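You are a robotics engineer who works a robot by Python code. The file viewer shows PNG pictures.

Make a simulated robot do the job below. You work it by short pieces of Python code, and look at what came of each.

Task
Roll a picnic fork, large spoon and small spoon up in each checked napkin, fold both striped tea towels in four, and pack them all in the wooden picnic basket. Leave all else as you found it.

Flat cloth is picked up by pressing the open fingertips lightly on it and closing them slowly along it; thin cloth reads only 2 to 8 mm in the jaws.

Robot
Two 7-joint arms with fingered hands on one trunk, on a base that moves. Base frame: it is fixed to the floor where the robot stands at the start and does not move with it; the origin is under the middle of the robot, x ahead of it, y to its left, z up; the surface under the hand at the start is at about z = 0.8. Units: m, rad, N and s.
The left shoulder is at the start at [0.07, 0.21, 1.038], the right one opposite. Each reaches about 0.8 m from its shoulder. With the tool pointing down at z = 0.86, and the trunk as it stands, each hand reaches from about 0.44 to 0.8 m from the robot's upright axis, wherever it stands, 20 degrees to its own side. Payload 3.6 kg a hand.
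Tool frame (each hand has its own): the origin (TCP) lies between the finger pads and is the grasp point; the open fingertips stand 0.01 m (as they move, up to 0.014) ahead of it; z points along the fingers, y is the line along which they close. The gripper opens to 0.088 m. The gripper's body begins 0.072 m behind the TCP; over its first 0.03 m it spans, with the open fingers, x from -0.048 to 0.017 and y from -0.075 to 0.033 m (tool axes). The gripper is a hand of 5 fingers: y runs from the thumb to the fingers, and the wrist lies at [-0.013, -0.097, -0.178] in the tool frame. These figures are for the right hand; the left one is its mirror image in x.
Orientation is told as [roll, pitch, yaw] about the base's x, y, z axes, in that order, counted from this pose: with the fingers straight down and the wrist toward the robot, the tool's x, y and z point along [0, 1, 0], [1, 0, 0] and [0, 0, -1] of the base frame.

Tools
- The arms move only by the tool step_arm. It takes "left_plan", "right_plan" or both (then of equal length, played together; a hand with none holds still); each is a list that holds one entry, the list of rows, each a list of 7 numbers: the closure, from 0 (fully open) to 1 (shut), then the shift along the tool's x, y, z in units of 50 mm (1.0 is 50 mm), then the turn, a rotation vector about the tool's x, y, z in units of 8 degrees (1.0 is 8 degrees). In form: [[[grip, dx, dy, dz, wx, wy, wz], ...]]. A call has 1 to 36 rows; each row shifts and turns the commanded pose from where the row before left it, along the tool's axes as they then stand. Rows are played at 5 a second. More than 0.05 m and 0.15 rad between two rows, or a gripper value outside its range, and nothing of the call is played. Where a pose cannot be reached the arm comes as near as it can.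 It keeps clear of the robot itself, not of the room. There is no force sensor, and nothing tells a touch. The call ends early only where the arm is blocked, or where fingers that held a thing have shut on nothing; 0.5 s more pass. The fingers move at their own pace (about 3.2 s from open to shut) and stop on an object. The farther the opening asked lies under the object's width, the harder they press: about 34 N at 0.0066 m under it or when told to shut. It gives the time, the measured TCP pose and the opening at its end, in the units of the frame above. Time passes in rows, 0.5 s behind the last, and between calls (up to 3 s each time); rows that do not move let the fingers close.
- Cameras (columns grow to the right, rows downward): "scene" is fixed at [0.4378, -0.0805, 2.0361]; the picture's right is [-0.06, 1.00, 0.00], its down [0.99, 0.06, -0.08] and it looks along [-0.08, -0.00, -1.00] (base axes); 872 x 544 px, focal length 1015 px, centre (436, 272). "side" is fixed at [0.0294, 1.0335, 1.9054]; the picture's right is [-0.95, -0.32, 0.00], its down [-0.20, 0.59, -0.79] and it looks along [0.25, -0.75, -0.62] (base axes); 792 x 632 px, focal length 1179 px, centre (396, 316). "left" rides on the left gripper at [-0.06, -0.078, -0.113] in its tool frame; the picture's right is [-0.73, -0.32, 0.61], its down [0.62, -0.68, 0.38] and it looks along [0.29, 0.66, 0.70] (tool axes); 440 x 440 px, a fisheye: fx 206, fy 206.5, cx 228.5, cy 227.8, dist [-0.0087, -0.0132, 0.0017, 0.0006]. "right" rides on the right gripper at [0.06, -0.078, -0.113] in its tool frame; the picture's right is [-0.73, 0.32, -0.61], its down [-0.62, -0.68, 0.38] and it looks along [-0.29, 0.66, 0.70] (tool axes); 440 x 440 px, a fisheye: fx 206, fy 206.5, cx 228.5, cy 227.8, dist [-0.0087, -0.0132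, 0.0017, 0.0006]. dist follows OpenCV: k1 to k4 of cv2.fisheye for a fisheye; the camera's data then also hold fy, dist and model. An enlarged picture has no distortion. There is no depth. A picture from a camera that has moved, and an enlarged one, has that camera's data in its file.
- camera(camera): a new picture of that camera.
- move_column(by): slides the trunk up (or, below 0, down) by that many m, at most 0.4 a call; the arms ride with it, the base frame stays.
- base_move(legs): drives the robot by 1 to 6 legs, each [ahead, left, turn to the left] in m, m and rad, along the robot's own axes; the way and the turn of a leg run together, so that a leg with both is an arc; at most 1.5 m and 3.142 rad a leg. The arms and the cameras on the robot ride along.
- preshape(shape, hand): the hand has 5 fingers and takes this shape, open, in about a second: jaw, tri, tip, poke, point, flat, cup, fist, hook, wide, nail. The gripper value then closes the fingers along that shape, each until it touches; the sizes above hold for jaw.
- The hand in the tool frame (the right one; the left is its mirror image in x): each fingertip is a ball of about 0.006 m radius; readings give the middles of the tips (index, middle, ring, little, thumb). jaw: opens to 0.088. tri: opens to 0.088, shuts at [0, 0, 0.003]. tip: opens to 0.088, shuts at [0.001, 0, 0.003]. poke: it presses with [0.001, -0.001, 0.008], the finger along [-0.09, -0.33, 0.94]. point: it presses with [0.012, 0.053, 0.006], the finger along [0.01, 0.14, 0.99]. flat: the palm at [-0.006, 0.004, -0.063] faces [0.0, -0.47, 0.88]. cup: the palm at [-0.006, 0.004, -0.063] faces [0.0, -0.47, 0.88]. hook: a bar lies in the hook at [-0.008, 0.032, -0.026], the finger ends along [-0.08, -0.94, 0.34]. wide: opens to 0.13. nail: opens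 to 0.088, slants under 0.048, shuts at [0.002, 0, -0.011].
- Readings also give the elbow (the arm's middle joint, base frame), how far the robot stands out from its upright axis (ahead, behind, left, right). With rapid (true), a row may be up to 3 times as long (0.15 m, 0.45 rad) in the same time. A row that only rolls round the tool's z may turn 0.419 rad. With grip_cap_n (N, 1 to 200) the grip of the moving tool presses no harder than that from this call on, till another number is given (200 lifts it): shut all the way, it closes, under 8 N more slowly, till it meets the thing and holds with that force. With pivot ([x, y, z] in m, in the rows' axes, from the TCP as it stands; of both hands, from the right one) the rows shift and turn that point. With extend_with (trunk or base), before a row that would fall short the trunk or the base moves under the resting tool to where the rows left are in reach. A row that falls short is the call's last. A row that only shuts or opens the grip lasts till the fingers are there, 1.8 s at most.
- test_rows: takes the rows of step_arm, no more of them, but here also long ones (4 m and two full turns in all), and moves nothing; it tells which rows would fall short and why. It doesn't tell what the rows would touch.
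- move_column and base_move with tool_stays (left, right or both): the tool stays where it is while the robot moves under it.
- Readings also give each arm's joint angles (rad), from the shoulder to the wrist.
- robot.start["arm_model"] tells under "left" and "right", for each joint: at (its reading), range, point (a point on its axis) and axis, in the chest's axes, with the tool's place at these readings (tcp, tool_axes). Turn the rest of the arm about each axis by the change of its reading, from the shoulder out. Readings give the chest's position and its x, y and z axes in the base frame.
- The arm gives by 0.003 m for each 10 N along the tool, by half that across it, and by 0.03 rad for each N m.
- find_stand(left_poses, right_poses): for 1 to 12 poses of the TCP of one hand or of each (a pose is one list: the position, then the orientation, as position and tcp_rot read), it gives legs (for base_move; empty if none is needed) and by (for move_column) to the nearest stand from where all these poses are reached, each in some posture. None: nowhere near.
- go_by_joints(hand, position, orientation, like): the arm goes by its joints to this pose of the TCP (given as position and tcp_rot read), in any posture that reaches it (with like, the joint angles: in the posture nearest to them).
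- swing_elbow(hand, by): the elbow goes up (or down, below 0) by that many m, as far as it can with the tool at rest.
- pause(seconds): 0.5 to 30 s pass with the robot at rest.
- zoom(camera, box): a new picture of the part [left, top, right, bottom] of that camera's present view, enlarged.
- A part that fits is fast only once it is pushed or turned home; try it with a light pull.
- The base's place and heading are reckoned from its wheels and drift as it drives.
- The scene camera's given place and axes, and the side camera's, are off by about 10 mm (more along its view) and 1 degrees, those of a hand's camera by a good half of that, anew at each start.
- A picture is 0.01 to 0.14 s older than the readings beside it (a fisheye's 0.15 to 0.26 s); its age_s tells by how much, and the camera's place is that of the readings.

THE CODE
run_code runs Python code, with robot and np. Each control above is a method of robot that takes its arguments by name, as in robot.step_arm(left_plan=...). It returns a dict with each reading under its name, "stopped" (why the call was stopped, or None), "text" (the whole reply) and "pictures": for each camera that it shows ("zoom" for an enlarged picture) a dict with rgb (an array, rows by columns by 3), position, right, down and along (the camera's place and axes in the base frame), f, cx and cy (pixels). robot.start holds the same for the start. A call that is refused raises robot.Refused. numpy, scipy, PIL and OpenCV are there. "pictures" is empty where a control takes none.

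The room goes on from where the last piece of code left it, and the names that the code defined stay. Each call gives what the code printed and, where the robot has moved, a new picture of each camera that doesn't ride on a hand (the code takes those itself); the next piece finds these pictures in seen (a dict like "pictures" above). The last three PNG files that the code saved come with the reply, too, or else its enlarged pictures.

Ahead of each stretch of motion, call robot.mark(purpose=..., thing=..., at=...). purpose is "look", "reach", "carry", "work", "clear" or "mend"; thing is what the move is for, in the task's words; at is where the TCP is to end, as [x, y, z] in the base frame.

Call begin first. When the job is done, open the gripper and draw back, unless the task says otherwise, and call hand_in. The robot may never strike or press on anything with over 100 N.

Request:
begin()

```text
The code runs in /workdir/runs/start0.
time_s: 0.0
left_position: [0.5449, 0.1619, 0.9722]
left_tcp_rot: [0.0, 0.002, 0.0]
left_width: 0.0876
left_shape: jaw
left_fingertips: [[-0.0045, 0.0492, 0.0018], [0.0087, 0.0505, 0.0033], [0.0226, 0.0507, 0.0002], [0.0359, 0.048, -0.016], [0.0001, -0.0499, 0.0005]]
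left_joint angles: [2.15, 0.794, -1.932, 1.908, 1.381, -1.203, 1.157]
left_elbow: [0.272, 0.41, 1.158]
right_position: [0.4597, -0.3349, 1.0055]
right_tcp_rot: [0.002, 0.002, -0.002]
right_width: 0.0876
right_shape: jaw
right_fingertips: [[0.0046, 0.049, 0.002], [-0.0088, 0.0497, 0.0027], [-0.0236, 0.0501, 0.0003], [-0.0363, 0.0484, -0.0158], [0.0011, -0.0502, 0.0009]]
right_joint angles: [0.049, 2.288, 0.031, 2.082, 1.887, -0.738, 0.613]
right_elbow: [0.089, -0.441, 1.242]
trunk travel left (down, up): [-0.574, 0.366]
robot x, y, heading: [-0.0003, -0.0002, -0.001]
stands out: [0.61, 0.27, 0.48, 0.52]
chest position: [0.0023, -0.0004, 1.0383]
chest axes: [[1.0, 0.0, -0.0022], [0.0, 1.0, 0.0004], [0.0022, -0.0004, 1.0]]
at 0 s; pictures: scene, side
```

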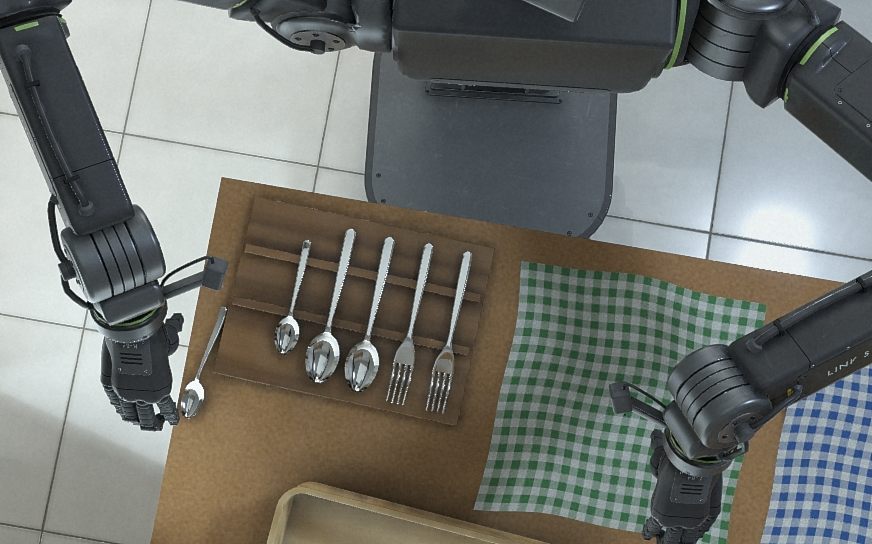

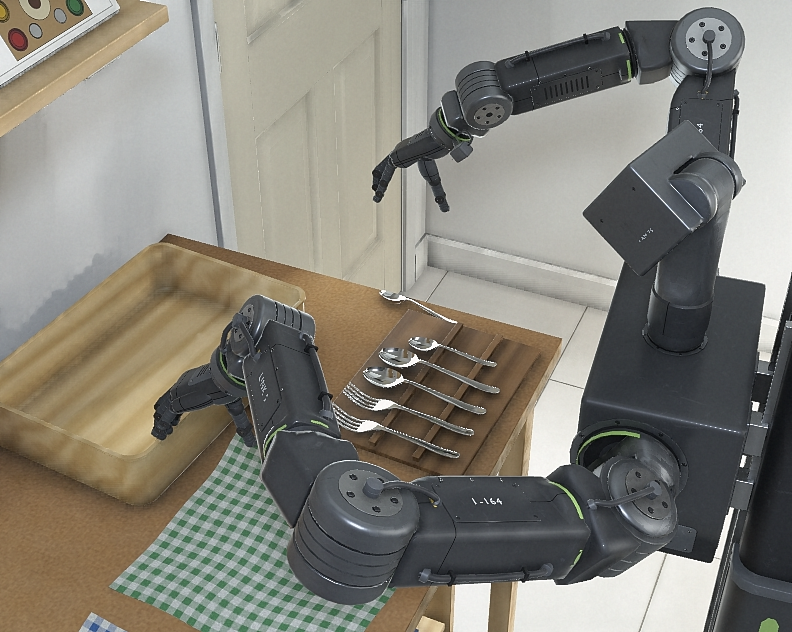

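```python
from PIL import Image
import cv2, json
print(robot.start.keys())
print(robot.start['text'] if 'text' in robot.start else '')
print(robot.start['arm_model'])
def save(p,name,scale=1):
    im=Image.fromarray(np.asarray(p['rgb']).astype(np.uint8))
    if scale!=1: im=im.resize((int(im.width*scale),int(im.height*scale)),Image.LANCZOS)
    im.save(name)
for c in ['left','right']:
    r=robot.camera(camera=c)
    p=r['pictures'][c]
    print({k:v for k,v in p.items() if k!='rgb'})
    save(p,c+'.png',2)
for c in ['scene','side']:
    print({k:v for k,v in robot.start['pictures'][c].items() if k!='rgb'})
```

```text
dict_keys(['stopped', 'text', 'time_s', 'left_position', 'left_tcp_rot', 'left_width', 'left_shape', 'left_fingertips', 'left_joint angles', 'left_elbow', 'right_position', 'right_tcp_rot', 'right_width', 'right_shape', 'right_fingertips', 'right_joint angles', 'right_elbow', 'trunk travel left (down, up)', 'robot x, y, heading', 'stands out', 'chest position', 'chest axes', 'pictures', 'arm_model'])
time_s: 0.0
left_position: [0.5449, 0.1619, 0.9722]
left_tcp_rot: [0.0, 0.002, 0.0]
left_width: 0.0876
left_shape: jaw
left_fingertips: [[-0.0045, 0.0492, 0.0018], [0.0087, 0.0505, 0.0033], [0.0226, 0.0507, 0.0002], [0.0359, 0.048, -0.016], [0.0001, -0.0499, 0.0005]]
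left_joint angles: [2.15, 0.794, -1.932, 1.908, 1.381, -1.203, 1.157]
left_elbow: [0.272, 0.41, 1.158]
right_position: [0.4597, -0.3349, 1.0055]
right_tcp_rot: [0.002, 0.002, -0.002]
right_width: 0.0876
right_shape: jaw
right_fingertips: [[0.0046, 0.049, 0.002], [-0.0088, 0.0497, 0.0027], [-0.0236, 0.0501, 0.0003], [-0.0363, 0.0484, -0.0158], [0.0011, -0.0502, 0.0009]]
right_joint angles: [0.049, 2.288, 0.031, 2.082, 1.887, -0.738, 0.613]
right_elbow: [0.089, -0.441, 1.242]
trunk travel left (down, up): [-0.574, 0.366]
robot x, y, heading: [-0.0003, -0.0002, -0.001]
stands out: [0.61, 0.27, 0.48, 0.52]
chest position: [0.0023, -0.0004, 1.0383]
chest axes: [[1.0, 0.0, -0.0022], [0.0, 1.0, 0.0004], [0.0022, -0.0004, 1.0]]
{'left': {'at': [2.14955, 0.79447, -1.93295, 1.90695, 1.38003, -1.20218, 1.15698], 'range': [[-1.15192, 2.96706], [-0.40143, 2.56563], [-2.56563, 2.56563], [0.03491, 2.51327], [-2.86234, 2.86234], [-1.41372, 1.41372], [-3.00197, 3.00197]], 'point': [[0.0677, 0.1428, 0.0002], [0.0677, 0.2107, 0.0002], [0.1216, 0.2764, 0.0356], [0.2692, 0.4106, 0.1201], [0.3407, 0.3444, 0.1257], [0.4431, 0.1753, 0.1138], [0.4763, 0.1753, 0.07]], 'axis': [[0.0, -1.0, 0.0004], [-0.5488, 0.0004, 0.8359], [-0.5857, -0.7137, -0.3842], [0.302, 0.2478, -0.9205], [-0.517, 0.8539, 0.0602], [-0.7292, -0.4024, -0.5535], [-0.6045, -0.0002, 0.7966]], 'slides': [False, False, False, False, False, False, False], 'tcp': [0.5406, 0.1627, -0.0637], 'tool_axes': [[-0.0004, 1.0, 0.0], [1.0, 0.0004, 0.0033], [0.0033, 0.0, -1.0]]}, 'right': {'at': [0.04922, 2.2883, 0.03072, 2.082, 1.886, -0.7381, 0.61279], 'range': [[-1.15192, 2.96706], [-0.40143, 2.56563], [-2.56563, 2.56563], [0.03491, 2.51327], [-2.86234, 2.86234], [-1.41372, 1.41372], [-3.00197, 3.00197]], 'point': [[0.0677, -0.1419, 0.0004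], [0.0677, -0.2098, 0.0004], [0.0646, -0.2792, 0.0608], [0.0863, -0.4403, 0.2041], [0.1822, -0.4232, 0.1979], [0.3577, -0.3467, 0.1472], [0.3909, -0.3467, 0.1034]], 'axis': [[0.0, -1.0, 0.0004], [-0.9987, 0.0, -0.0515], [-0.0339, -0.7531, 0.657], [-0.0694, 0.6575, 0.7502], [0.8861, 0.3861, -0.2564], [0.4572, -0.8189, 0.3469], [0.6043, -0.0001, -0.7968]], 'slides': [False, False, False, False, False, False, False], 'tcp': [0.4552, -0.3341, -0.0303], 'tool_axes': [[0.0013, 1.0, 0.0009], [1.0, -0.0013, 0.0031], [0.0031, 0.0009, -1.0]]}}
{'position': array([0.4668, 0.1025, 1.0865]), 'right': array([-0.325 , -0.7243, -0.6082]), 'down': array([-0.6814,  0.6252, -0.3806]), 'along': array([ 0.6559,  0.2907, -0.6966]), 'f': 206.0, 'cx': 228.5, 'cy': 227.8, 'fy': 206.5, 'dist': array([-0.0087, -0.0132,  0.0017,  0.0006]), 'model': 'fisheye', 'age_s': 0.181}
{'position': array([ 0.3819, -0.2751,  1.1199]), 'right': array([ 0.3222, -0.7289,  0.6041]), 'down': array([-0.6839, -0.6205, -0.3837]), 'along': array([ 0.6545, -0.2896, -0.6984]), 'f': 206.0, 'cx': 228.5, 'cy': 227.8, 'fy': 206.5, 'dist': array([-0.0087, -0.0132,  0.0017,  0.0006]), 'model': 'fisheye', 'age_s': 0.187}
{'position': array([ 0.4378, -0.0805,  2.0361]), 'right': array([-0.0561,  0.9984,  0.    ]), 'down': array([ 0.9949,  0.0559, -0.084 ]), 'along': array([-0.0839, -0.0047, -0.9965]), 'f': 1015.1, 'cx': 436.0, 'cy': 272.0, 'age_s': 0.11}
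{'position': array([0.0294, 1.0335, 1.9054]), 'right': array([-0.9481, -0.318 ,  0.    ]), 'down': array([-0.1965,  0.5858, -0.7863]), 'along': array([ 0.2501, -0.7455, -0.6179]), 'f': 1179.3, 'cx': 396.0, 'cy': 316.0, 'age_s': 0.135}
at 0 s; pictures: left.png, right.png
```

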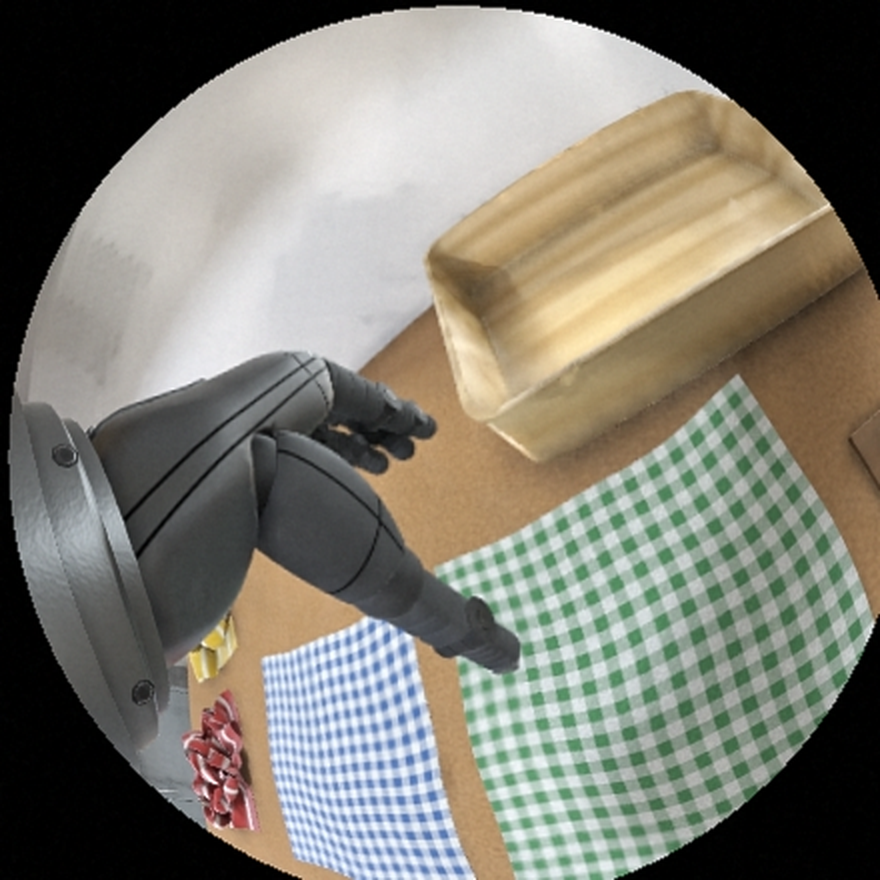

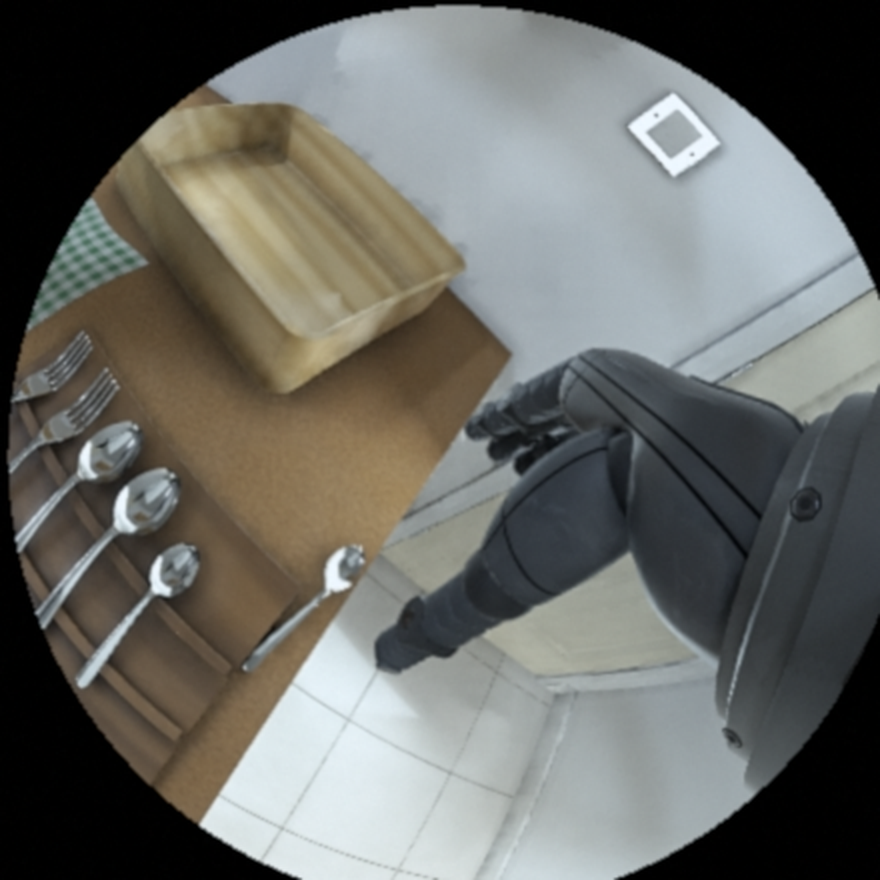

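```python
from scipy.spatial.transform import Rotation as Rot
from PIL import ImageDraw
np.set_printoptions(precision=4,suppress=True,linewidth=160)
def proj(p,P):
    P=np.atleast_2d(np.asarray(P,float)); d=P-np.asarray(p['position'])
    x=d@np.asarray(p['right']); y=d@np.asarray(p['down']); z=d@np.asarray(p['along'])
    if p.get('model')=='fisheye':
        r=np.hypot(x,y); th=np.arctan2(r,z); k=p['dist']
        td=th*(1+k[0]*th**2+k[1]*th**4+k[2]*th**6+k[3]*th**8)
        s=td/np.maximum(r,1e-9)
        u=p['f']*x*s+p['cx']; v=p['fy']*y*s+p['cy']
        u=np.where(th>1.3,-1e4,u)
    else:
        u=p['f']*x/z+p['cx']; v=p.get('fy',p['f'])*y/z+p['cy']
        u=np.where(z<=0,-1e4,u)
    return np.stack([u,v],-1)
def ray(p,u,v):
    x=(u-p['cx'])/p['f']; y=(v-p['cy'])/p.get('fy',p['f'])
    if p.get('model')=='fisheye':
        td=np.hypot(x,y); k=p['dist']; th=td
        for i in range(20): th=td/(1+k[0]*th**2+k[1]*th**4+k[2]*th**6+k[3]*th**8)
        d=np.array([x/max(td,1e-9)*np.sin(th),y/max(td,1e-9)*np.sin(th),np.cos(th)])
    else: d=np.array([x,y,1.0])
    D=d[0]*np.asarray(p['right'])+d[1]*np.asarray(p['down'])+d[2]*np.asarray(p['along'])
    return D/np.linalg.norm(D)
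def onz(p,u,v,z):
    D=ray(p,u,v); o=np.asarray(p['position']); return o+D*(z-o[2])/D[2]
def tri(obs):
    A=np.zeros((3,3)); b=np.zeros(3)
    for p,u,v in obs:
        D=ray(p,u,v); M=np.eye(3)-np.outer(D,D); A+=M; b+=M@np.asarray(p['position'])
    X=np.linalg.solve(A,b)
    return X,[float(np.linalg.norm(np.cross(ray(p,u,v),X-np.asarray(p['position'])))) for p,u,v in obs]
def ortho(p,x0,x1,y0,y1,z,res=0.001,grid=0.05,name=None):
    # view from above, robot at bottom: up = +x, left = +y
    xs=np.arange(x1,x0,-res); ys=np.arange(y1,y0,-res)
    X,Y=np.meshgrid(xs,ys,indexing='ij')
    uv=proj(p,np.stack([X.ravel(),Y.ravel(),np.full(X.size,z)],-1)).reshape(X.shape+(2,)).astype(np.float32)
    im=cv2.remap(np.asarray(p['rgb']).astype(np.uint8),uv[...,0]-0.5,uv[...,1]-0.5,cv2.INTER_CUBIC)
    I=Image.fromarray(im)
    if grid:
        d=ImageDraw.Draw(I)
        for x in np.arange(np.ceil(x0/grid)*grid,x1,grid):
            r=(x1-x)/res; d.text((2,r-5),'%.2f'%x,fill=(255,255,0))
            for y in np.arange(np.ceil(y0/grid)*grid,y1,grid):
                c=(y1-y)/res; d.line([c-3,r,c+3,r],fill=(255,0,255)); d.line([c,r-3,c,r+3],fill=(255,0,255))
        for y in np.arange(np.ceil(y0/grid)*grid,y1,grid):
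            d.text(((y1-y)/res-12,2),'%.2f'%y,fill=(255,255,0))
    if name: I.save(name)
    return I
def cam(c): return robot.camera(camera=c)['pictures'][c]
def zoom(c,box): return robot.zoom(camera=c,box=list(box))['pictures']['zoom']
S0=robot.start['pictures']['scene']; D0=robot.start['pictures']['side']
L0=cam('left'); R0=cam('right')
z=zoom('scene',[160,170,520,440]); print(z['rgb'].shape,{k:v for k,v in z.items() if k!='rgb'}); save(z,'a.png'); Z_rack=z
z=zoom('side',[310,270,570,490]); print(z['rgb'].shape); save(z,'b.png'); Z_rack_side=z
z=zoom('left',[60,280,180,440]); print(z['rgb'].shape,{k:v for k,v in z.items() if k!='rgb'}); save(z,'c.png'); Z_tow=z
```

```text
(544, 872, 3) {'position': array([ 0.4378, -0.0805,  2.0361]), 'right': array([-0.0561,  0.9984,  0.    ]), 'down': array([ 0.9949,  0.0559, -0.084 ]), 'along': array([-0.0839, -0.0047, -0.9965]), 'f': 2045.3, 'cx': 629.4, 'cy': 205.5, 'age_s': 0.11}
(632, 792, 3)
(440, 440, 3) {'position': array([0.4668, 0.1025, 1.0865]), 'right': array([-0.325 , -0.7243, -0.6082]), 'down': array([-0.6814,  0.6252, -0.3806]), 'along': array([ 0.6559,  0.2907, -0.6966]), 'f': 231.7, 'cx': 496.7, 'cy': -57.0, 'age_s': 0.181}
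at 0 s; pictures: a.png, b.png, c.png
```

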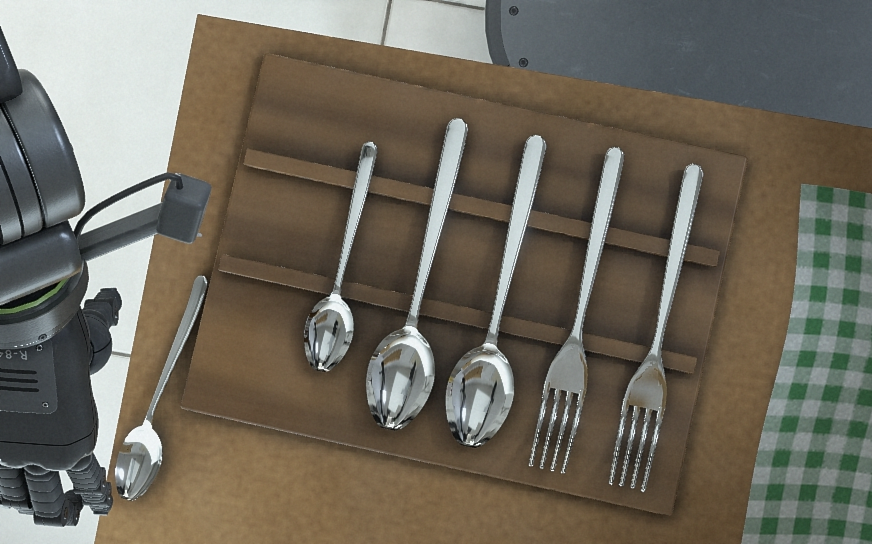

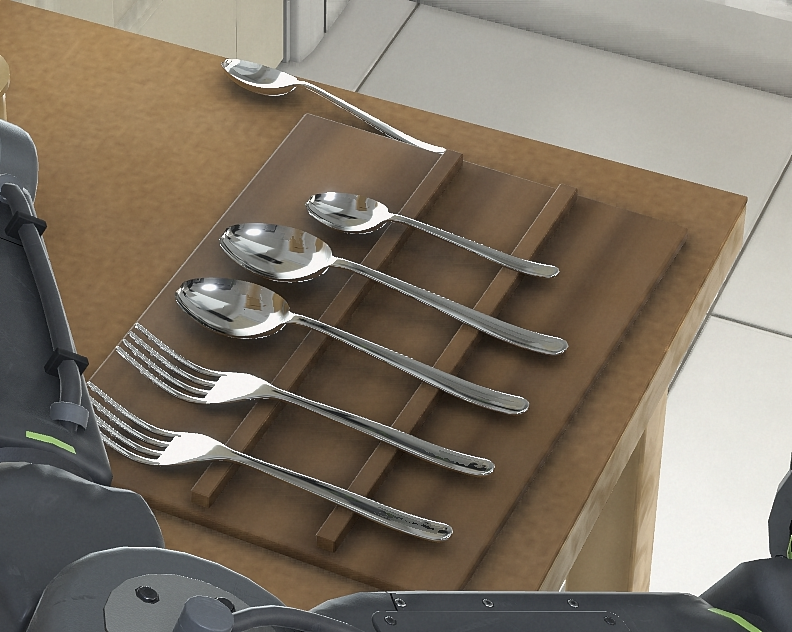

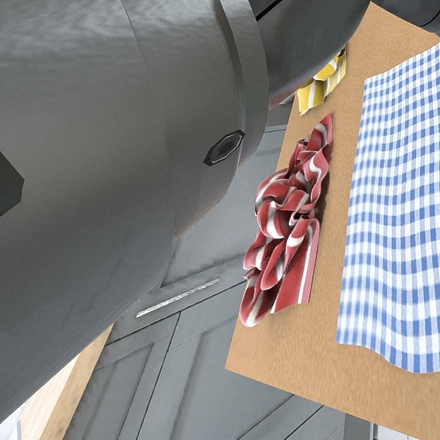

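```python
# table near-right corner
print('table corner',tri([(Z_rack,197,14),(Z_rack_side,747,196)]))
print('rack far right',tri([(Z_rack,181,409),(Z_rack_side,305,114),(R0,298/2,598/2)]))
print('rack far right',tri([(Z_rack,181,409),(Z_rack_side,305,114)]))
print('green far right',tri([(S0,473,510),(L0,738/2,374/2),(R0,148/2,264/2)]))
print('green far left',tri([(D0,110,587),(L0,435/2,566/2)]))
print('table far right',tri([(D0,166,234),(R0,511/2,354/2)]))
print('fork1 end',tri([(Z_rack,694,164),(Z_rack_side,453,535)]))
print('small spoon end',tri([(Z_rack,370,142),(Z_rack_side,559,272),(R0,79/2,686/2)]))
print('loose spoon end',tri([(Z_rack,202,276),(R0,245/2,669/2)]))
print('loose spoon tip',tri([(Z_rack,128,500),(R0,361/2,547/2),(Z_rack_side,222,63)]))
ortho(L0,0.1,1.1,-0.3,1.2,0.8,res=0.0015,grid=0.1,name='a.png')
ortho(S0,0.1,0.8,-0.6,0.5,0.8,res=0.001,grid=0.1,name='b.png')
ortho(D0,0.1,1.1,-0.6,0.6,0.8,res=0.0012,grid=0.1,name='c.png')
```

```text
table corner (array([ 0.2291, -0.3619,  0.7735]), [0.00235426385065369, 0.002354263850653732])
rack far right (array([ 0.4691, -0.348 ,  0.7766]), [0.006363340476642387, 0.0037817372715888893, 0.00888382980747228])
rack far right (array([ 0.4733, -0.3541,  0.7733]), [0.0011804827114115907, 0.0011804827114115892])
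green far right (array([ 0.6103, -0.0193,  0.8003]), [0.009438021285953358, 0.002529966296887186, 0.007323423661570069])
green far left (array([0.6415, 0.2897, 0.797 ]), [0.007499357919871654, 0.007499357919871284])
table far right (array([ 0.9298, -0.4182,  0.7849]), [0.007386176489270073, 0.007386176489270075])
fork1 end (array([ 0.3045, -0.0488,  0.7939]), [0.0011639542303194595, 0.0011639542303195527])
small spoon end (array([ 0.3006, -0.2362,  0.8077]), [0.009610804061283847, 0.004408572888068828, 0.008228139259765455])
loose spoon end (array([ 0.3888, -0.322 ,  0.8698]), [0.007037078735140079, 0.007037078735140111])
loose spoon tip (array([ 0.5305, -0.3738,  0.7823]), [0.006925537726447451, 0.006884050763835588, 0.002042718839128424])
at 0 s; pictures: a.png, b.png, c.png
```

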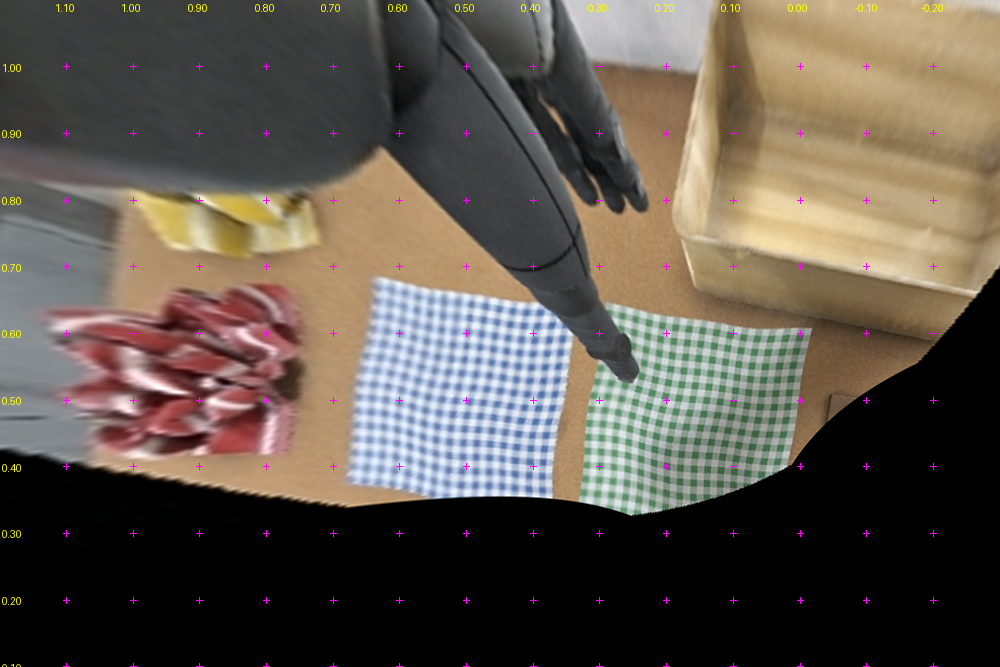

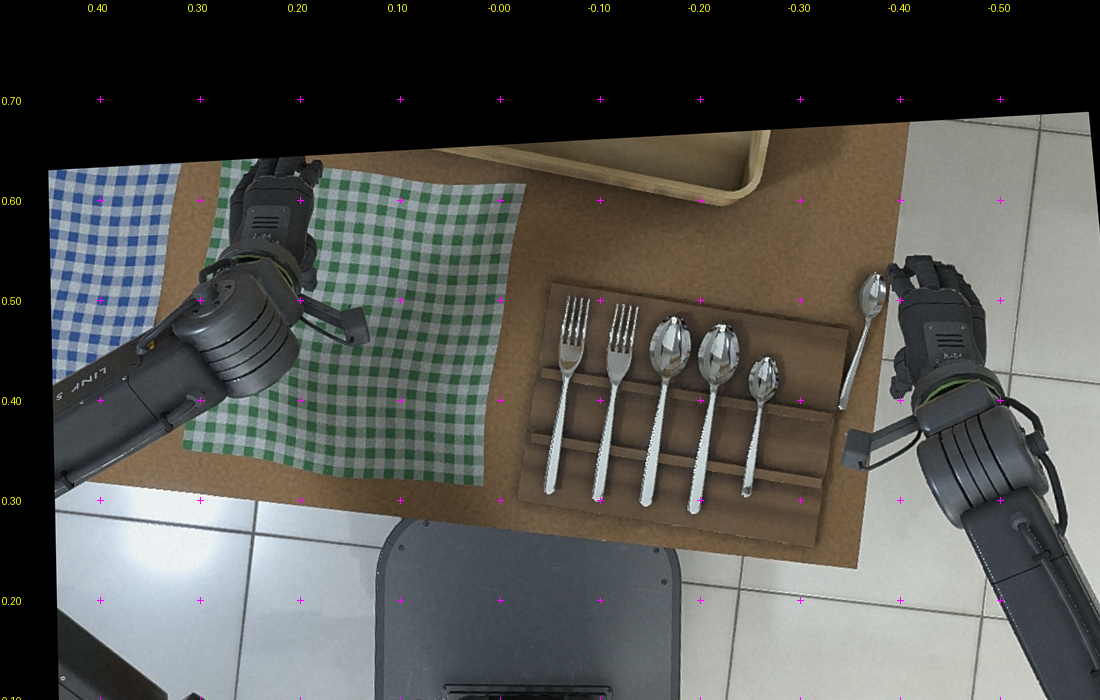

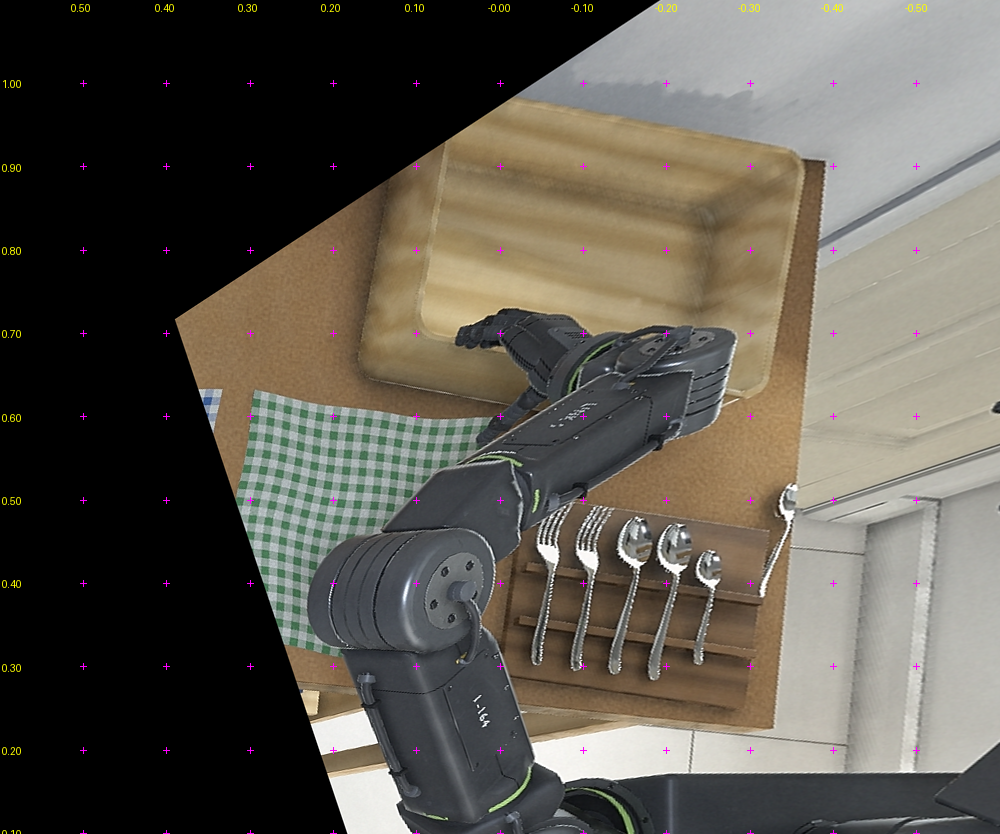

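```python
import time,os
print(os.cpu_count())
R_ZERO=np.array([[0,1,0],[1,0,0],[0,0,-1.]]).T
def rpy2R(rpy): return Rot.from_euler('xyz',rpy).as_matrix()@R_ZERO
def R2rpy(R): return Rot.from_matrix(R@R_ZERO.T).as_euler('xyz')
ST=dict(robot.start)
def upd(r):
    global ST
    for k,v in r.items():
        if k not in('pictures',): ST[k]=v
    return r
def pose(h): return np.array(ST[h+'_position'],float),rpy2R(ST[h+'_tcp_rot'])
def snap(c,tile=110,region=None):
    """whole picture + tiled enlargements"""
    r=robot.camera(camera=c); p=r['pictures'][c]
    out={'cam':c,'full':p,'tiles':[],'keys':list(r.keys())}
    H,W=p['rgb'].shape[:2]
    if c in('left','right'):
        out['tool']=pose(c); tw=th=tile
    else:
        tw=W//3; th=H//3
    out['odo']=list(ST['robot x, y, heading'])
    if tile is None: return out
    u0,v0,u1,v1=(0,0,W,H) if region is None else region
    nu=max(1,int(np.ceil((u1-u0)/tw-0.05))); nv=max(1,int(np.ceil((v1-v0)/th-0.05)))
    for i in range(nu):
        for j in range(nv):
            b=[u0+(u1-u0)*i/nu,v0+(v1-v0)*j/nv,u0+(u1-u0)*(i+1)/nu,v0+(v1-v0)*(j+1)/nv]
            b=[int(max(0,b[0]-3)),int(max(0,b[1]-3)),int(min(W,b[2]+3)),int(min(H,b[3]+3))]
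            if c in('left','right') and np.hypot((b[0]+b[2])/2-228,(b[1]+b[3])/2-228)>215: continue
            try:
                z=zoom(c,b); z['box']=b; out['tiles'].append(z)
            except robot.Refused as e: print('ref',b,e)
    return out
t=time.time(); SL0=snap('left',tile=88); print(time.time()-t,len(SL0['tiles']),SL0['keys'])
for z in SL0['tiles']: print(z['box'],z['f'],z['cx'],z['cy'],z['along'])
t=time.time(); SR0=snap('right',tile=88); SS0=snap('scene'); SD0=snap('side'); print(time.time()-t)
save(SL0['tiles'][12],'a.png')
```

```text
2
12.29187297821045 21 ['stopped', 'text', 'taken', 'pictures']
[0, 85, 91, 179] 237.1 508.3 508.3 [ 0.6559  0.2907 -0.6966]
[0, 173, 91, 267] 102.6 219.8 219.8 [ 0.6559  0.2907 -0.6966]
[0, 261, 91, 355] 225.6 483.6 -43.9 [ 0.6559  0.2907 -0.6966]
[85, 0, 179, 91] 237.7 509.5 509.5 [ 0.6559  0.2907 -0.6966]
[85, 85, 179, 179] 512.6 568.0 564.8 [ 0.6559  0.2907 -0.6966]
[85, 173, 179, 267] 700.1 611.7 254.2 [ 0.6559  0.2907 -0.6966]
[85, 261, 179, 355] 556.5 577.5 -81.6 [ 0.6559  0.2907 -0.6966]
[85, 349, 179, 440] 236.1 506.2 -66.5 [ 0.6559  0.2907 -0.6966]
[173, 0, 267, 91] 102.6 219.8 219.8 [ 0.6559  0.2907 -0.6966]
[173, 85, 267, 179] 704.4 257.6 609.5 [ 0.6559  0.2907 -0.6966]
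[173, 173, 267, 267] 921.7 261.2 257.7 [ 0.6559  0.2907 -0.6966]
[173, 261, 267, 355] 767.1 259.0 -124.5 [ 0.6559  0.2907 -0.6966]
[173, 349, 267, 440] 372.0 249.4 -249.1 [ 0.6559  0.2907 -0.6966]
[261, 0, 355, 91] 225.0 -42.8 482.4 [ 0.6559  0.2907 -0.6966]
[261, 85, 355, 179] 563.0 -81.8 576.5 [ 0.6559  0.2907 -0.6966]
[261, 173, 355, 267] 767.9 -122.2 255.8 [ 0.6559  0.2907 -0.6966]
[261, 261, 355, 355] 631.9 -101.8 -103.4 [ 0.6559  0.2907 -0.6966]
[261, 349, 355, 440] 224.2 -40.9 -40.9 [ 0.6559  0.2907 -0.6966]
[349, 85, 440, 179] 235.4 -65.1 504.8 [ 0.6559  0.2907 -0.6966]
[349, 173, 440, 267] 373.7 -249.3 247.0 [ 0.6559  0.2907 -0.6966]
[349, 261, 440, 355] 224.6 -41.8 -41.8 [ 0.6559  0.2907 -0.6966]
27.892245531082153
at 0 s; pictures: a.png
```

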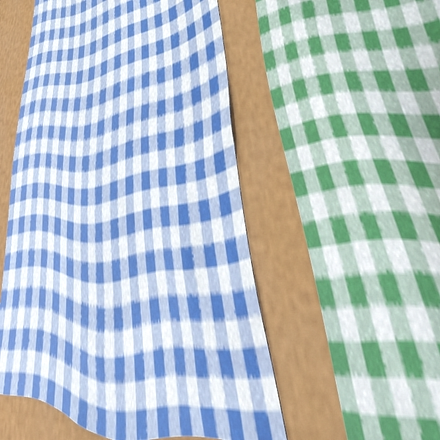

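```python
import copy
CAL={c:np.zeros(6) for c in['left','right','scene','side']}   # correction in the camera's own axes: shift(3), rotvec(3)
def cpose(p,c,cal=None):
    d=CAL[c] if cal is None else cal
    Rc=np.stack([p['right'],p['down'],p['along']],1).astype(float)
    U,_,Vt=np.linalg.svd(Rc); Rc=U@Vt
    return np.asarray(p['position'])+Rc@d[:3], Rc@Rot.from_rotvec(d[3:]).as_matrix()
def fix(p,c,cal=None):
    o,Rc=cpose(p,c,cal); q=dict(p); q['position']=o; q['right'],q['down'],q['along']=Rc.T; return q
def sample(S,P,shape):
    c=S['cam']; out=np.zeros(shape+(3,),np.uint8); best=np.zeros(shape)
    for p in [S['full']]+S['tiles']:
        q=fix(p,c)
        if 'shift' in S: q=S['shift'](q)
        uv=proj(q,P).reshape(shape+(2,)).astype(np.float32); H,W=p['rgb'].shape[:2]
        ok=(uv[...,0]>1)&(uv[...,0]<W-2)&(uv[...,1]>1)&(uv[...,1]<H-2)&(p['f']>best)
        if not ok.any(): continue
        im=cv2.remap(np.asarray(p['rgb']).astype(np.uint8),uv[...,0]-PIXO,uv[...,1]-PIXO,cv2.INTER_LINEAR)
        ok&=im.max(-1)>3
        out[ok]=im[ok]; best[ok]=p['f']
    return out
PIXO=0.5
TO=np.array([0.233,-0.357]); TA=-0.111   # table frame: origin at its near right corner
def T2B(u,v,z=0.0):
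    c,s=np.cos(TA),np.sin(TA); u=np.asarray(u,float); v=np.asarray(v,float)
    return np.stack([TO[0]+c*u-s*v,TO[1]+s*u+c*v,np.zeros_like(u+v)+z],-1)
def B2T(P):
    P=np.asarray(P,float); c,s=np.cos(TA),np.sin(TA); x=P[...,0]-TO[0]; y=P[...,1]-TO[1]
    return np.stack([c*x+s*y,-s*x+c*y,P[...,2]],-1)
def top(S,u0,u1,v0,v1,z,res=0.001,grid=0.05,name=None,raw=False,marks=()):
    us=u1-np.arange(int(round((u1-u0)/res)))*res; vs=v1-np.arange(int(round((v1-v0)/res)))*res
    U,V=np.meshgrid(us,vs,indexing='ij')
    im=sample(S,T2B(U.ravel(),V.ravel(),z),U.shape)
    if raw: return im
    I=Image.fromarray(im); d=ImageDraw.Draw(I)
    if grid:
        for x in np.arange(np.ceil(u0/grid-1e-6)*grid,u1,grid):
            r=(u1-x)/res; d.text((2,r-5),'%.2f'%x,fill=(255,255,0),stroke_width=1,stroke_fill=(0,0,0))
            for y in np.arange(np.ceil(v0/grid-1e-6)*grid,v1,grid):
                c=(v1-y)/res; d.line([c-3,r,c+3,r],fill=(255,0,255)); d.line([c,r-3,c,r+3],fill=(255,0,255))
        for y in np.arange(np.ceil(v0/grid-1e-6)*grid,v1,grid):
            d.text(((v1-y)/res-12,2),'%.2f'%y,fill=(255,255,0),stroke_width=1,stroke_fill=(0,0,0))
    for m in marks:
        r=(u1-m[0])/res; c=(v1-m[1])/res; d.ellipse([c-4,r-4,c+4,r+4],outline=(0,255,255),width=2)
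    if name: I.save(name)
    return I
top(SL0,-0.05,0.8,0.0,1.5,0.795,res=0.00125,grid=0.1,name='a.png')
top(SR0,-0.05,0.8,-0.1,0.8,0.795,res=0.001,grid=0.1,name='b.png')
top(SS0,-0.05,0.45,-0.1,0.9,0.795,res=0.001,grid=0.1,name='c.png')
```

```text
at 0 s; pictures: a.png, b.png, c.png
```

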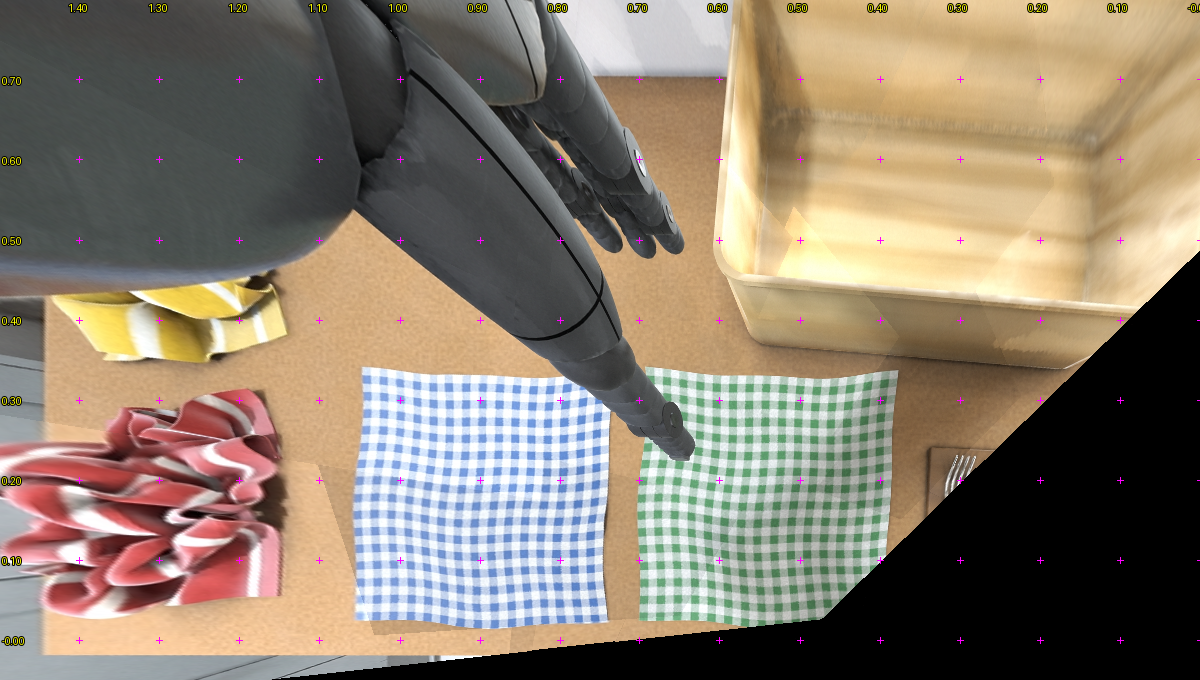

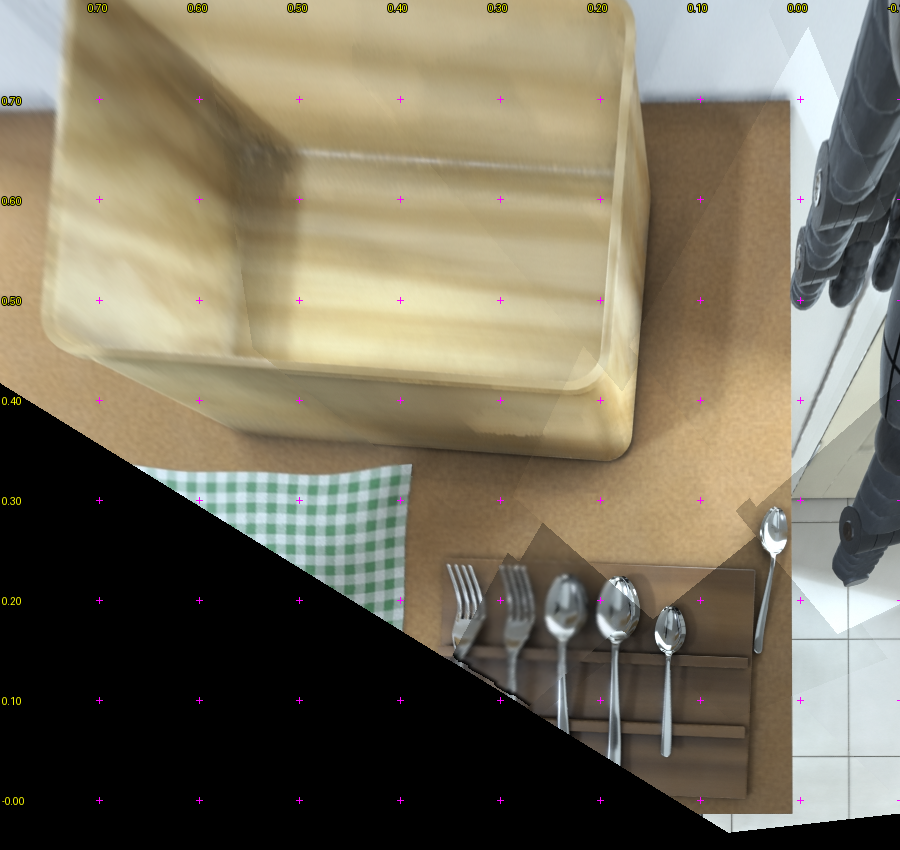

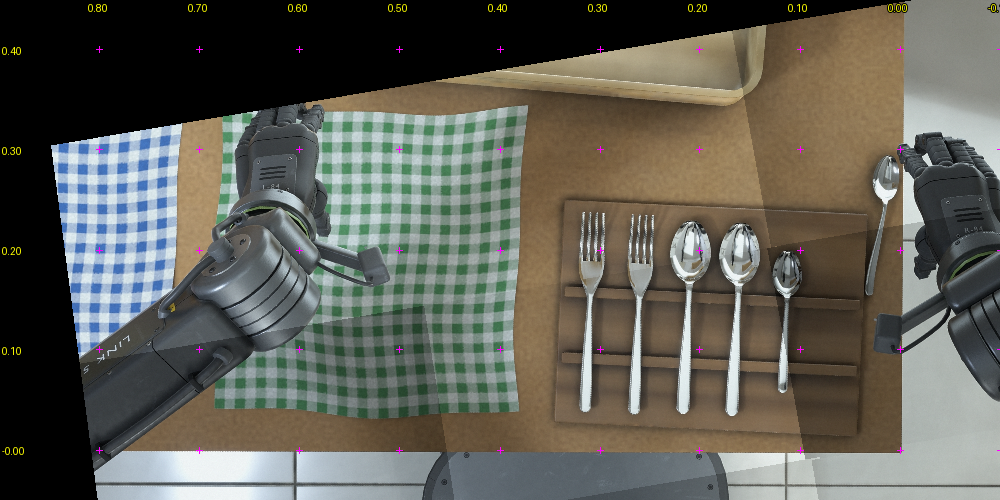

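```python
from scipy.optimize import least_squares
AM=robot.start['arm_model']
def fk(h,q,full=False):
    m=AM[h]; R=np.eye(3); t=np.zeros(3); pts=[]; axs=[]
    for i in range(7):
        a=np.array(m['axis'][i]); a=a/np.linalg.norm(a); p=np.array(m['point'][i])
        pts.append(R@p+t); axs.append(R@a)
        th=q[i]-m['at'][i]; K=np.array([[0,-a[2],a[1]],[a[2],0,-a[0]],[-a[1],a[0],0]])
        Ri=np.eye(3)+np.sin(th)*K+(1-np.cos(th))*K@K
        t=t+R@(p-Ri@p); R=R@Ri
    P=R@np.array(m['tcp'])+t; RT=R@np.array(m['tool_axes']).T
    return (P,RT,np.array(pts),np.array(axs)) if full else (P,RT)
def ik(h,P,R,q0,it=60,mid=0.03):
    rg=np.array(AM[h]['range']); q=np.clip(np.array(q0,float),rg[:,0]+.02,rg[:,1]-.02); c=rg.mean(1); w=(rg[:,1]-rg[:,0])/2
    for k in range(it):
        p,r,pts,axs=fk(h,q,True)
        e=np.r_[P-p,0.3*Rot.from_matrix(R@r.T).as_rotvec()]
        J=np.vstack([np.cross(axs,p-pts).T,0.3*axs.T])
        Ji=J.T@np.linalg.inv(J@J.T+1e-4*np.eye(6))
        g=-((q-c)/w)**7
        dq=Ji@e+(np.eye(7)-Ji@J)@(g*mid*5 if k<it-12 else 0*g)
        n=np.abs(dq).max(); dq*=min(1,0.3/max(n,1e-9))
        q=np.clip(q+dq,rg[:,0]+.01,rg[:,1]-.01)
    p,r,pts,axs=fk(h,q,True)
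    err=np.linalg.norm(P-p)+0.3*np.linalg.norm(Rot.from_matrix(R@r.T).as_rotvec())
    return q,err,np.min(w-np.abs(q-c)),pts
def Rz(a): return Rot.from_euler('z',a).as_matrix()
def TR(yaw=0,pitch=0,roll=0):
    "tool orientation told in the table's axes, degrees"
    return Rz(TA)@rpy2R(np.radians([roll,pitch,yaw]))
def reach(h,PT,R,stand,q0=None):
    "stand=(u,v,heading rel. table,chest z)"
    o=T2B(stand[0],stand[1],stand[3]); Rc=Rz(TA+stand[2])
    q,e,m,pts=ik(h,Rc.T@(T2B(*PT)-o),Rc.T@R,ST[h+'_joint angles'] if q0 is None else q0)
    return q,e,m,B2T(pts@Rc.T+o)
print(B2T([0,0,0]))
for st in [(-0.271,0.329,0.111,1.038),(-0.271,0.329,0.111,1.2),(-0.30,0.45,0,1.038),(-0.30,0.45,0,1.2),(-0.36,0.45,0,1.12),(-0.30,0.53,0,1.2),(-0.36,0.53,0,1.12)]:
    print('stand',st)
    for nm,h,PT,R in [('rack spoon','right',(0.12,0.21,0.82),TR(90)),('loose','right',(0.22,0.02,0.80),TR(85)),('napkin','right',(0.11,0.53,0.81),TR(0)),('near edge R','right',(0.05,0.44,0.80),TR(0)),('far edge R','right',(0.32,0.44,0.80),TR(0)),('near edge L','left',(0.05,0.63,0.80),TR(0)),('far edge L','left',(0.32,0.63,0.80),TR(0)),('rack L','left',(0.12,0.26,0.82),TR(-90)),('blue L','left',(0.11,0.89,0.81),TR(0))]:
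        q,e,m,pts=reach(h,PT,R,st); print('  %-12s e=%.3f margin=%.2f'%(nm,e,m),q.round(2),'elbow',pts[3].round(2))
```

```text
[-0.2711  0.329   0.    ]
stand (-0.271, 0.329, 0.111, 1.038)
  rack spoon   e=0.000 margin=0.28 [-0.85  2.14  0.55  2.23  2.2  -0.53 -0.85] elbow [-0.   -0.1   1.14]
  loose        e=0.000 margin=0.23 [-0.92  1.93  0.52  1.6   2.52 -0.98 -1.51] elbow [-0.04 -0.14  1.09]
  napkin       e=0.497 margin=0.01 [-1.14  2.56  1.21  2.12  1.11 -1.4   2.46] elbow [0.08 0.01 1.14]
  near edge R  e=0.377 margin=0.01 [-1.14  2.56  1.16  2.38  1.06 -1.4   2.62] elbow [0.08 0.01 1.14]
  far edge R   e=0.386 margin=0.01 [-1.14  2.56  1.08  1.64  1.09 -1.12  1.81] elbow [0.09 0.01 1.14]
  near edge L  e=0.081 margin=0.01 [ 1.43  1.61 -1.74  2.5   0.73 -1.06  1.11] elbow [-0.25  0.85  1.03]
  far edge L   e=0.000 margin=0.51 [ 1.53  0.86 -1.71  1.57  1.1  -0.9   0.8 ] elbow [-0.03  0.78  1.03]
  rack L       e=0.000 margin=0.60 [ 1.56  0.29 -1.69  1.84  1.64 -0.82 -0.18] elbow [0.07 0.64 1.03]
  blue L       e=0.000 margin=0.64 [ 1.61  1.7  -1.76  1.73  1.61 -0.78 -0.11] elbow [-0.27  0.85  1.03]
stand (-0.271, 0.329, 0.111, 1.2)
  rack spoon   e=0.134 margin=0.01 [-1.14  2.34  0.48  2.03  2.45 -0.13 -1.32] elbow [ 0.06 -0.06  1.27]
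  loose        e=0.207 margin=0.01 [-1.14  2.12  0.48  1.42  2.85 -0.7  -2.01] elbow [ 0.01 -0.11  1.25]
  napkin       e=0.659 margin=0.01 [-1.14  2.56  0.95  2.17  0.75 -1.4   2.8 ] elbow [0.09 0.01 1.3 ]
  near edge R  e=0.556 margin=0.01 [-1.14  2.56  0.83  2.37  0.6  -1.4   2.93] elbow [0.09 0.01 1.29]
  far edge R   e=0.552 margin=0.01 [-1.14  2.56  0.84  1.67  0.76 -1.    2.23] elbow [0.09 0.01 1.29]
  near edge L  e=0.000 margin=0.23 [ 0.87  1.35 -1.75  2.28  0.07 -0.87  1.48] elbow [-0.19  0.84  1.13]
  far edge L   e=0.000 margin=0.78 [ 1.2   0.72 -1.71  1.3   0.84 -0.63  0.89] elbow [-0.02  0.75  1.11]
  rack L       e=0.000 margin=0.04 [ 1.76 -0.13 -2.52  1.62  0.62  0.1   1.08] elbow [0.08 0.52 1.23]
  blue L       e=0.000 margin=0.83 [ 1.07  1.47 -1.73  1.49  1.79 -0.27 -0.29] elbow [-0.21  0.85  1.17]
stand (-0.3, 0.45, 0, 1.038)
  rack spoon   e=0.000 margin=0.26 [-0.9   2.05  0.58  1.93  2.43 -0.84 -1.32] elbow [-0.1  -0.03  1.12]
  loose        e=0.063 margin=0.01 [-1.14  2.22  0.55  0.95  2.85 -1.31 -1.94] elbow [-0.04  0.01  1.1 ]
  napkin       e=0.350 margin=0.01 [-1.14  2.56  1.18  2.19  1.01 -1.4   2.22] elbow [0.02 0.09 1.14]
  near edge R  e=0.202 margin=0.01 [-1.14  2.56  1.07  2.47  0.91 -1.4   2.34] elbow [0.02 0.09 1.14]
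  far edge R   e=0.301 margin=0.01 [-1.14  2.56  1.01  1.58  1.11 -0.94  1.58] elbow [0.02 0.09 1.14]
  near edge L  e=0.127 margin=0.01 [ 1.74  1.15 -2.08  2.5   0.63 -1.39  1.69] elbow [-0.08  0.93  1.05]
  far edge L   e=0.000 margin=0.41 [ 1.57  0.72 -1.77  1.59  0.99 -1.01  1.09] elbow [0.02 0.84 1.03]
  rack L       e=0.000 margin=0.44 [ 1.53  0.04 -1.66  1.5   1.62 -0.84 -0.13] elbow [0.07 0.64 1.02]
  blue L       e=0.000 margin=0.41 [ 1.59  1.78 -1.76  2.1   1.22 -0.82  0.44] elbow [-0.27  0.97  1.03]
stand (-0.3, 0.45, 0, 1.2)
  rack spoon   e=0.126 margin=0.01 [-1.14  2.29  0.44  1.74  2.85 -0.49 -1.92] elbow [-0.03  0.02  1.26]
  loose        e=0.347 margin=0.01 [-1.14  2.22  0.59  0.94  2.85 -1.08 -2.15] elbow [-0.04  0.01  1.26]
  napkin       e=0.542 margin=0.01 [-1.14  2.56  0.88  2.21  0.61 -1.4   2.58] elbow [0.02 0.09 1.3 ]
  near edge R  e=0.428 margin=0.01 [-1.14  2.56  0.72  2.39  0.42 -1.4   2.66] elbow [0.02 0.09 1.29]
  far edge R   e=0.483 margin=0.01 [-1.14  2.56  0.76  1.59  0.71 -0.79  2.07] elbow [0.02 0.09 1.29]
  near edge L  e=0.000 margin=0.14 [ 0.89  1.04 -1.79  2.33  0.06 -1.27  1.66] elbow [-0.1   0.91  1.08]
  far edge L   e=0.000 margin=0.62 [ 1.2   0.6  -1.71  1.33  0.69 -0.79  1.17] elbow [0.02 0.81 1.1 ]
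  rack L       e=0.000 margin=0.38 [ 1.2  -0.03 -1.76  1.27  1.45 -0.67 -0.31] elbow [0.05 0.62 1.08]
  blue L       e=0.000 margin=0.66 [ 1.04  1.54 -1.77  1.86  0.59 -0.38  1.02] elbow [-0.2   0.97  1.18]
stand (-0.36, 0.45, 0, 1.12)
  rack spoon   e=0.034 margin=0.01 [-1.14  2.32  0.54  1.59  2.8  -0.73 -1.72] elbow [-0.08  0.03  1.19]
  loose        e=0.334 margin=0.01 [-1.14  2.34  0.69  0.65  2.85 -1.33 -2.03] elbow [-0.08  0.03  1.2 ]
  napkin       e=0.437 margin=0.01 [-1.14  2.56  1.02  2.04  0.83 -1.28  2.24] elbow [-0.04  0.09  1.22]
  near edge R  e=0.301 margin=0.01 [-1.14  2.56  0.89  2.27  0.68 -1.32  2.32] elbow [-0.04  0.09  1.22]
  far edge R   e=0.449 margin=0.01 [-1.14  2.56  0.87  1.39  1.04 -0.74  1.67] elbow [-0.04  0.09  1.22]
  near edge L  e=0.000 margin=0.16 [ 1.33  1.04 -1.89  2.35  0.43 -1.25  1.6 ] elbow [-0.12  0.91  1.07]
  far edge L   e=0.000 margin=0.59 [ 1.36  0.52 -1.7   1.14  0.98 -0.82  0.91] elbow [-0.02  0.79  1.06]
  rack L       e=0.000 margin=0.35 [ 1.32 -0.05 -1.62  1.13  1.65 -0.84 -0.5 ] elbow [0.   0.62 1.04]
  blue L       e=0.000 margin=0.69 [ 1.32  1.51 -1.74  1.83  1.07 -0.59  0.59] elbow [-0.25  0.97  1.1 ]
stand (-0.3, 0.53, 0, 1.2)
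  rack spoon   e=0.111 margin=0.01 [-1.14  2.17  0.39  1.58  2.85 -0.69 -2.06] elbow [-0.06  0.07  1.25]
  loose        e=0.428 margin=0.01 [-1.14  2.18  0.66  0.64  2.85 -1.32 -2.27] elbow [-0.05  0.08  1.26]
  napkin       e=0.426 margin=0.01 [-1.14  2.56  0.78  2.24  0.52 -1.35  2.49] elbow [0.02 0.17 1.29]
  near edge R  e=0.338 margin=0.01 [-1.14  2.56  0.56  2.42  0.27 -1.4   2.58] elbow [0.02 0.16 1.29]
  far edge R   e=0.389 margin=0.01 [-1.14  2.56  0.66  1.56  0.68 -0.65  2.02] elbow [0.02 0.17 1.29]
  near edge L  e=0.030 margin=0.01 [ 1.17  0.67 -2.08  2.27  0.18 -1.4   1.95] elbow [-0.    0.91  1.09]
  far edge L   e=0.000 margin=0.53 [ 1.21  0.42 -1.73  1.27  0.66 -0.88  1.28] elbow [0.04 0.84 1.09]
  rack L       e=0.000 margin=0.08 [ 1.1  -0.32 -1.63  0.87  1.45 -0.76 -0.47] elbow [0.02 0.62 1.07]
  blue L       e=0.000 margin=0.47 [ 1.02  1.44 -1.75  2.04  0.35 -0.62  1.3 ] elbow [-0.18  1.04  1.16]
stand (-0.36, 0.53, 0, 1.12)
  rack spoon   e=0.028 margin=0.01 [-1.14  2.22  0.49  1.44  2.83 -0.91 -1.88] elbow [-0.1   0.08  1.18]
  loose        e=0.450 margin=0.01 [-1.14  2.25  0.8   0.41  2.85 -1.4  -2.12] elbow [-0.09  0.09  1.19]
  napkin       e=0.300 margin=0.01 [-1.14  2.56  0.92  2.08  0.77 -1.18  2.15] elbow [-0.04  0.17  1.22]
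  near edge R  e=0.159 margin=0.01 [-1.14  2.56  0.72  2.32  0.56 -1.19  2.26] elbow [-0.04  0.17  1.21]
  far edge R   e=0.353 margin=0.01 [-1.14  2.56  0.77  1.36  1.1  -0.61  1.54] elbow [-0.04  0.17  1.21]
  near edge L  e=0.000 margin=0.08 [ 1.56  0.65 -2.13  2.29  0.52 -1.34  1.94] elbow [-0.03  0.91  1.1 ]
  far edge L   e=0.000 margin=0.53 [ 1.37  0.34 -1.71  1.07  0.94 -0.89  1.03] elbow [0.   0.81 1.06]
  rack L       e=0.008 margin=0.01 [ 1.28 -0.39 -1.54  0.65  1.68 -0.9  -0.67] elbow [-0.03  0.6   1.04]
  blue L       e=0.000 margin=0.50 [ 1.3   1.42 -1.73  2.01  0.79 -0.75  0.96] elbow [-0.22  1.04  1.1 ]
at 0 s; pictures: none, as the robot has not moved
```

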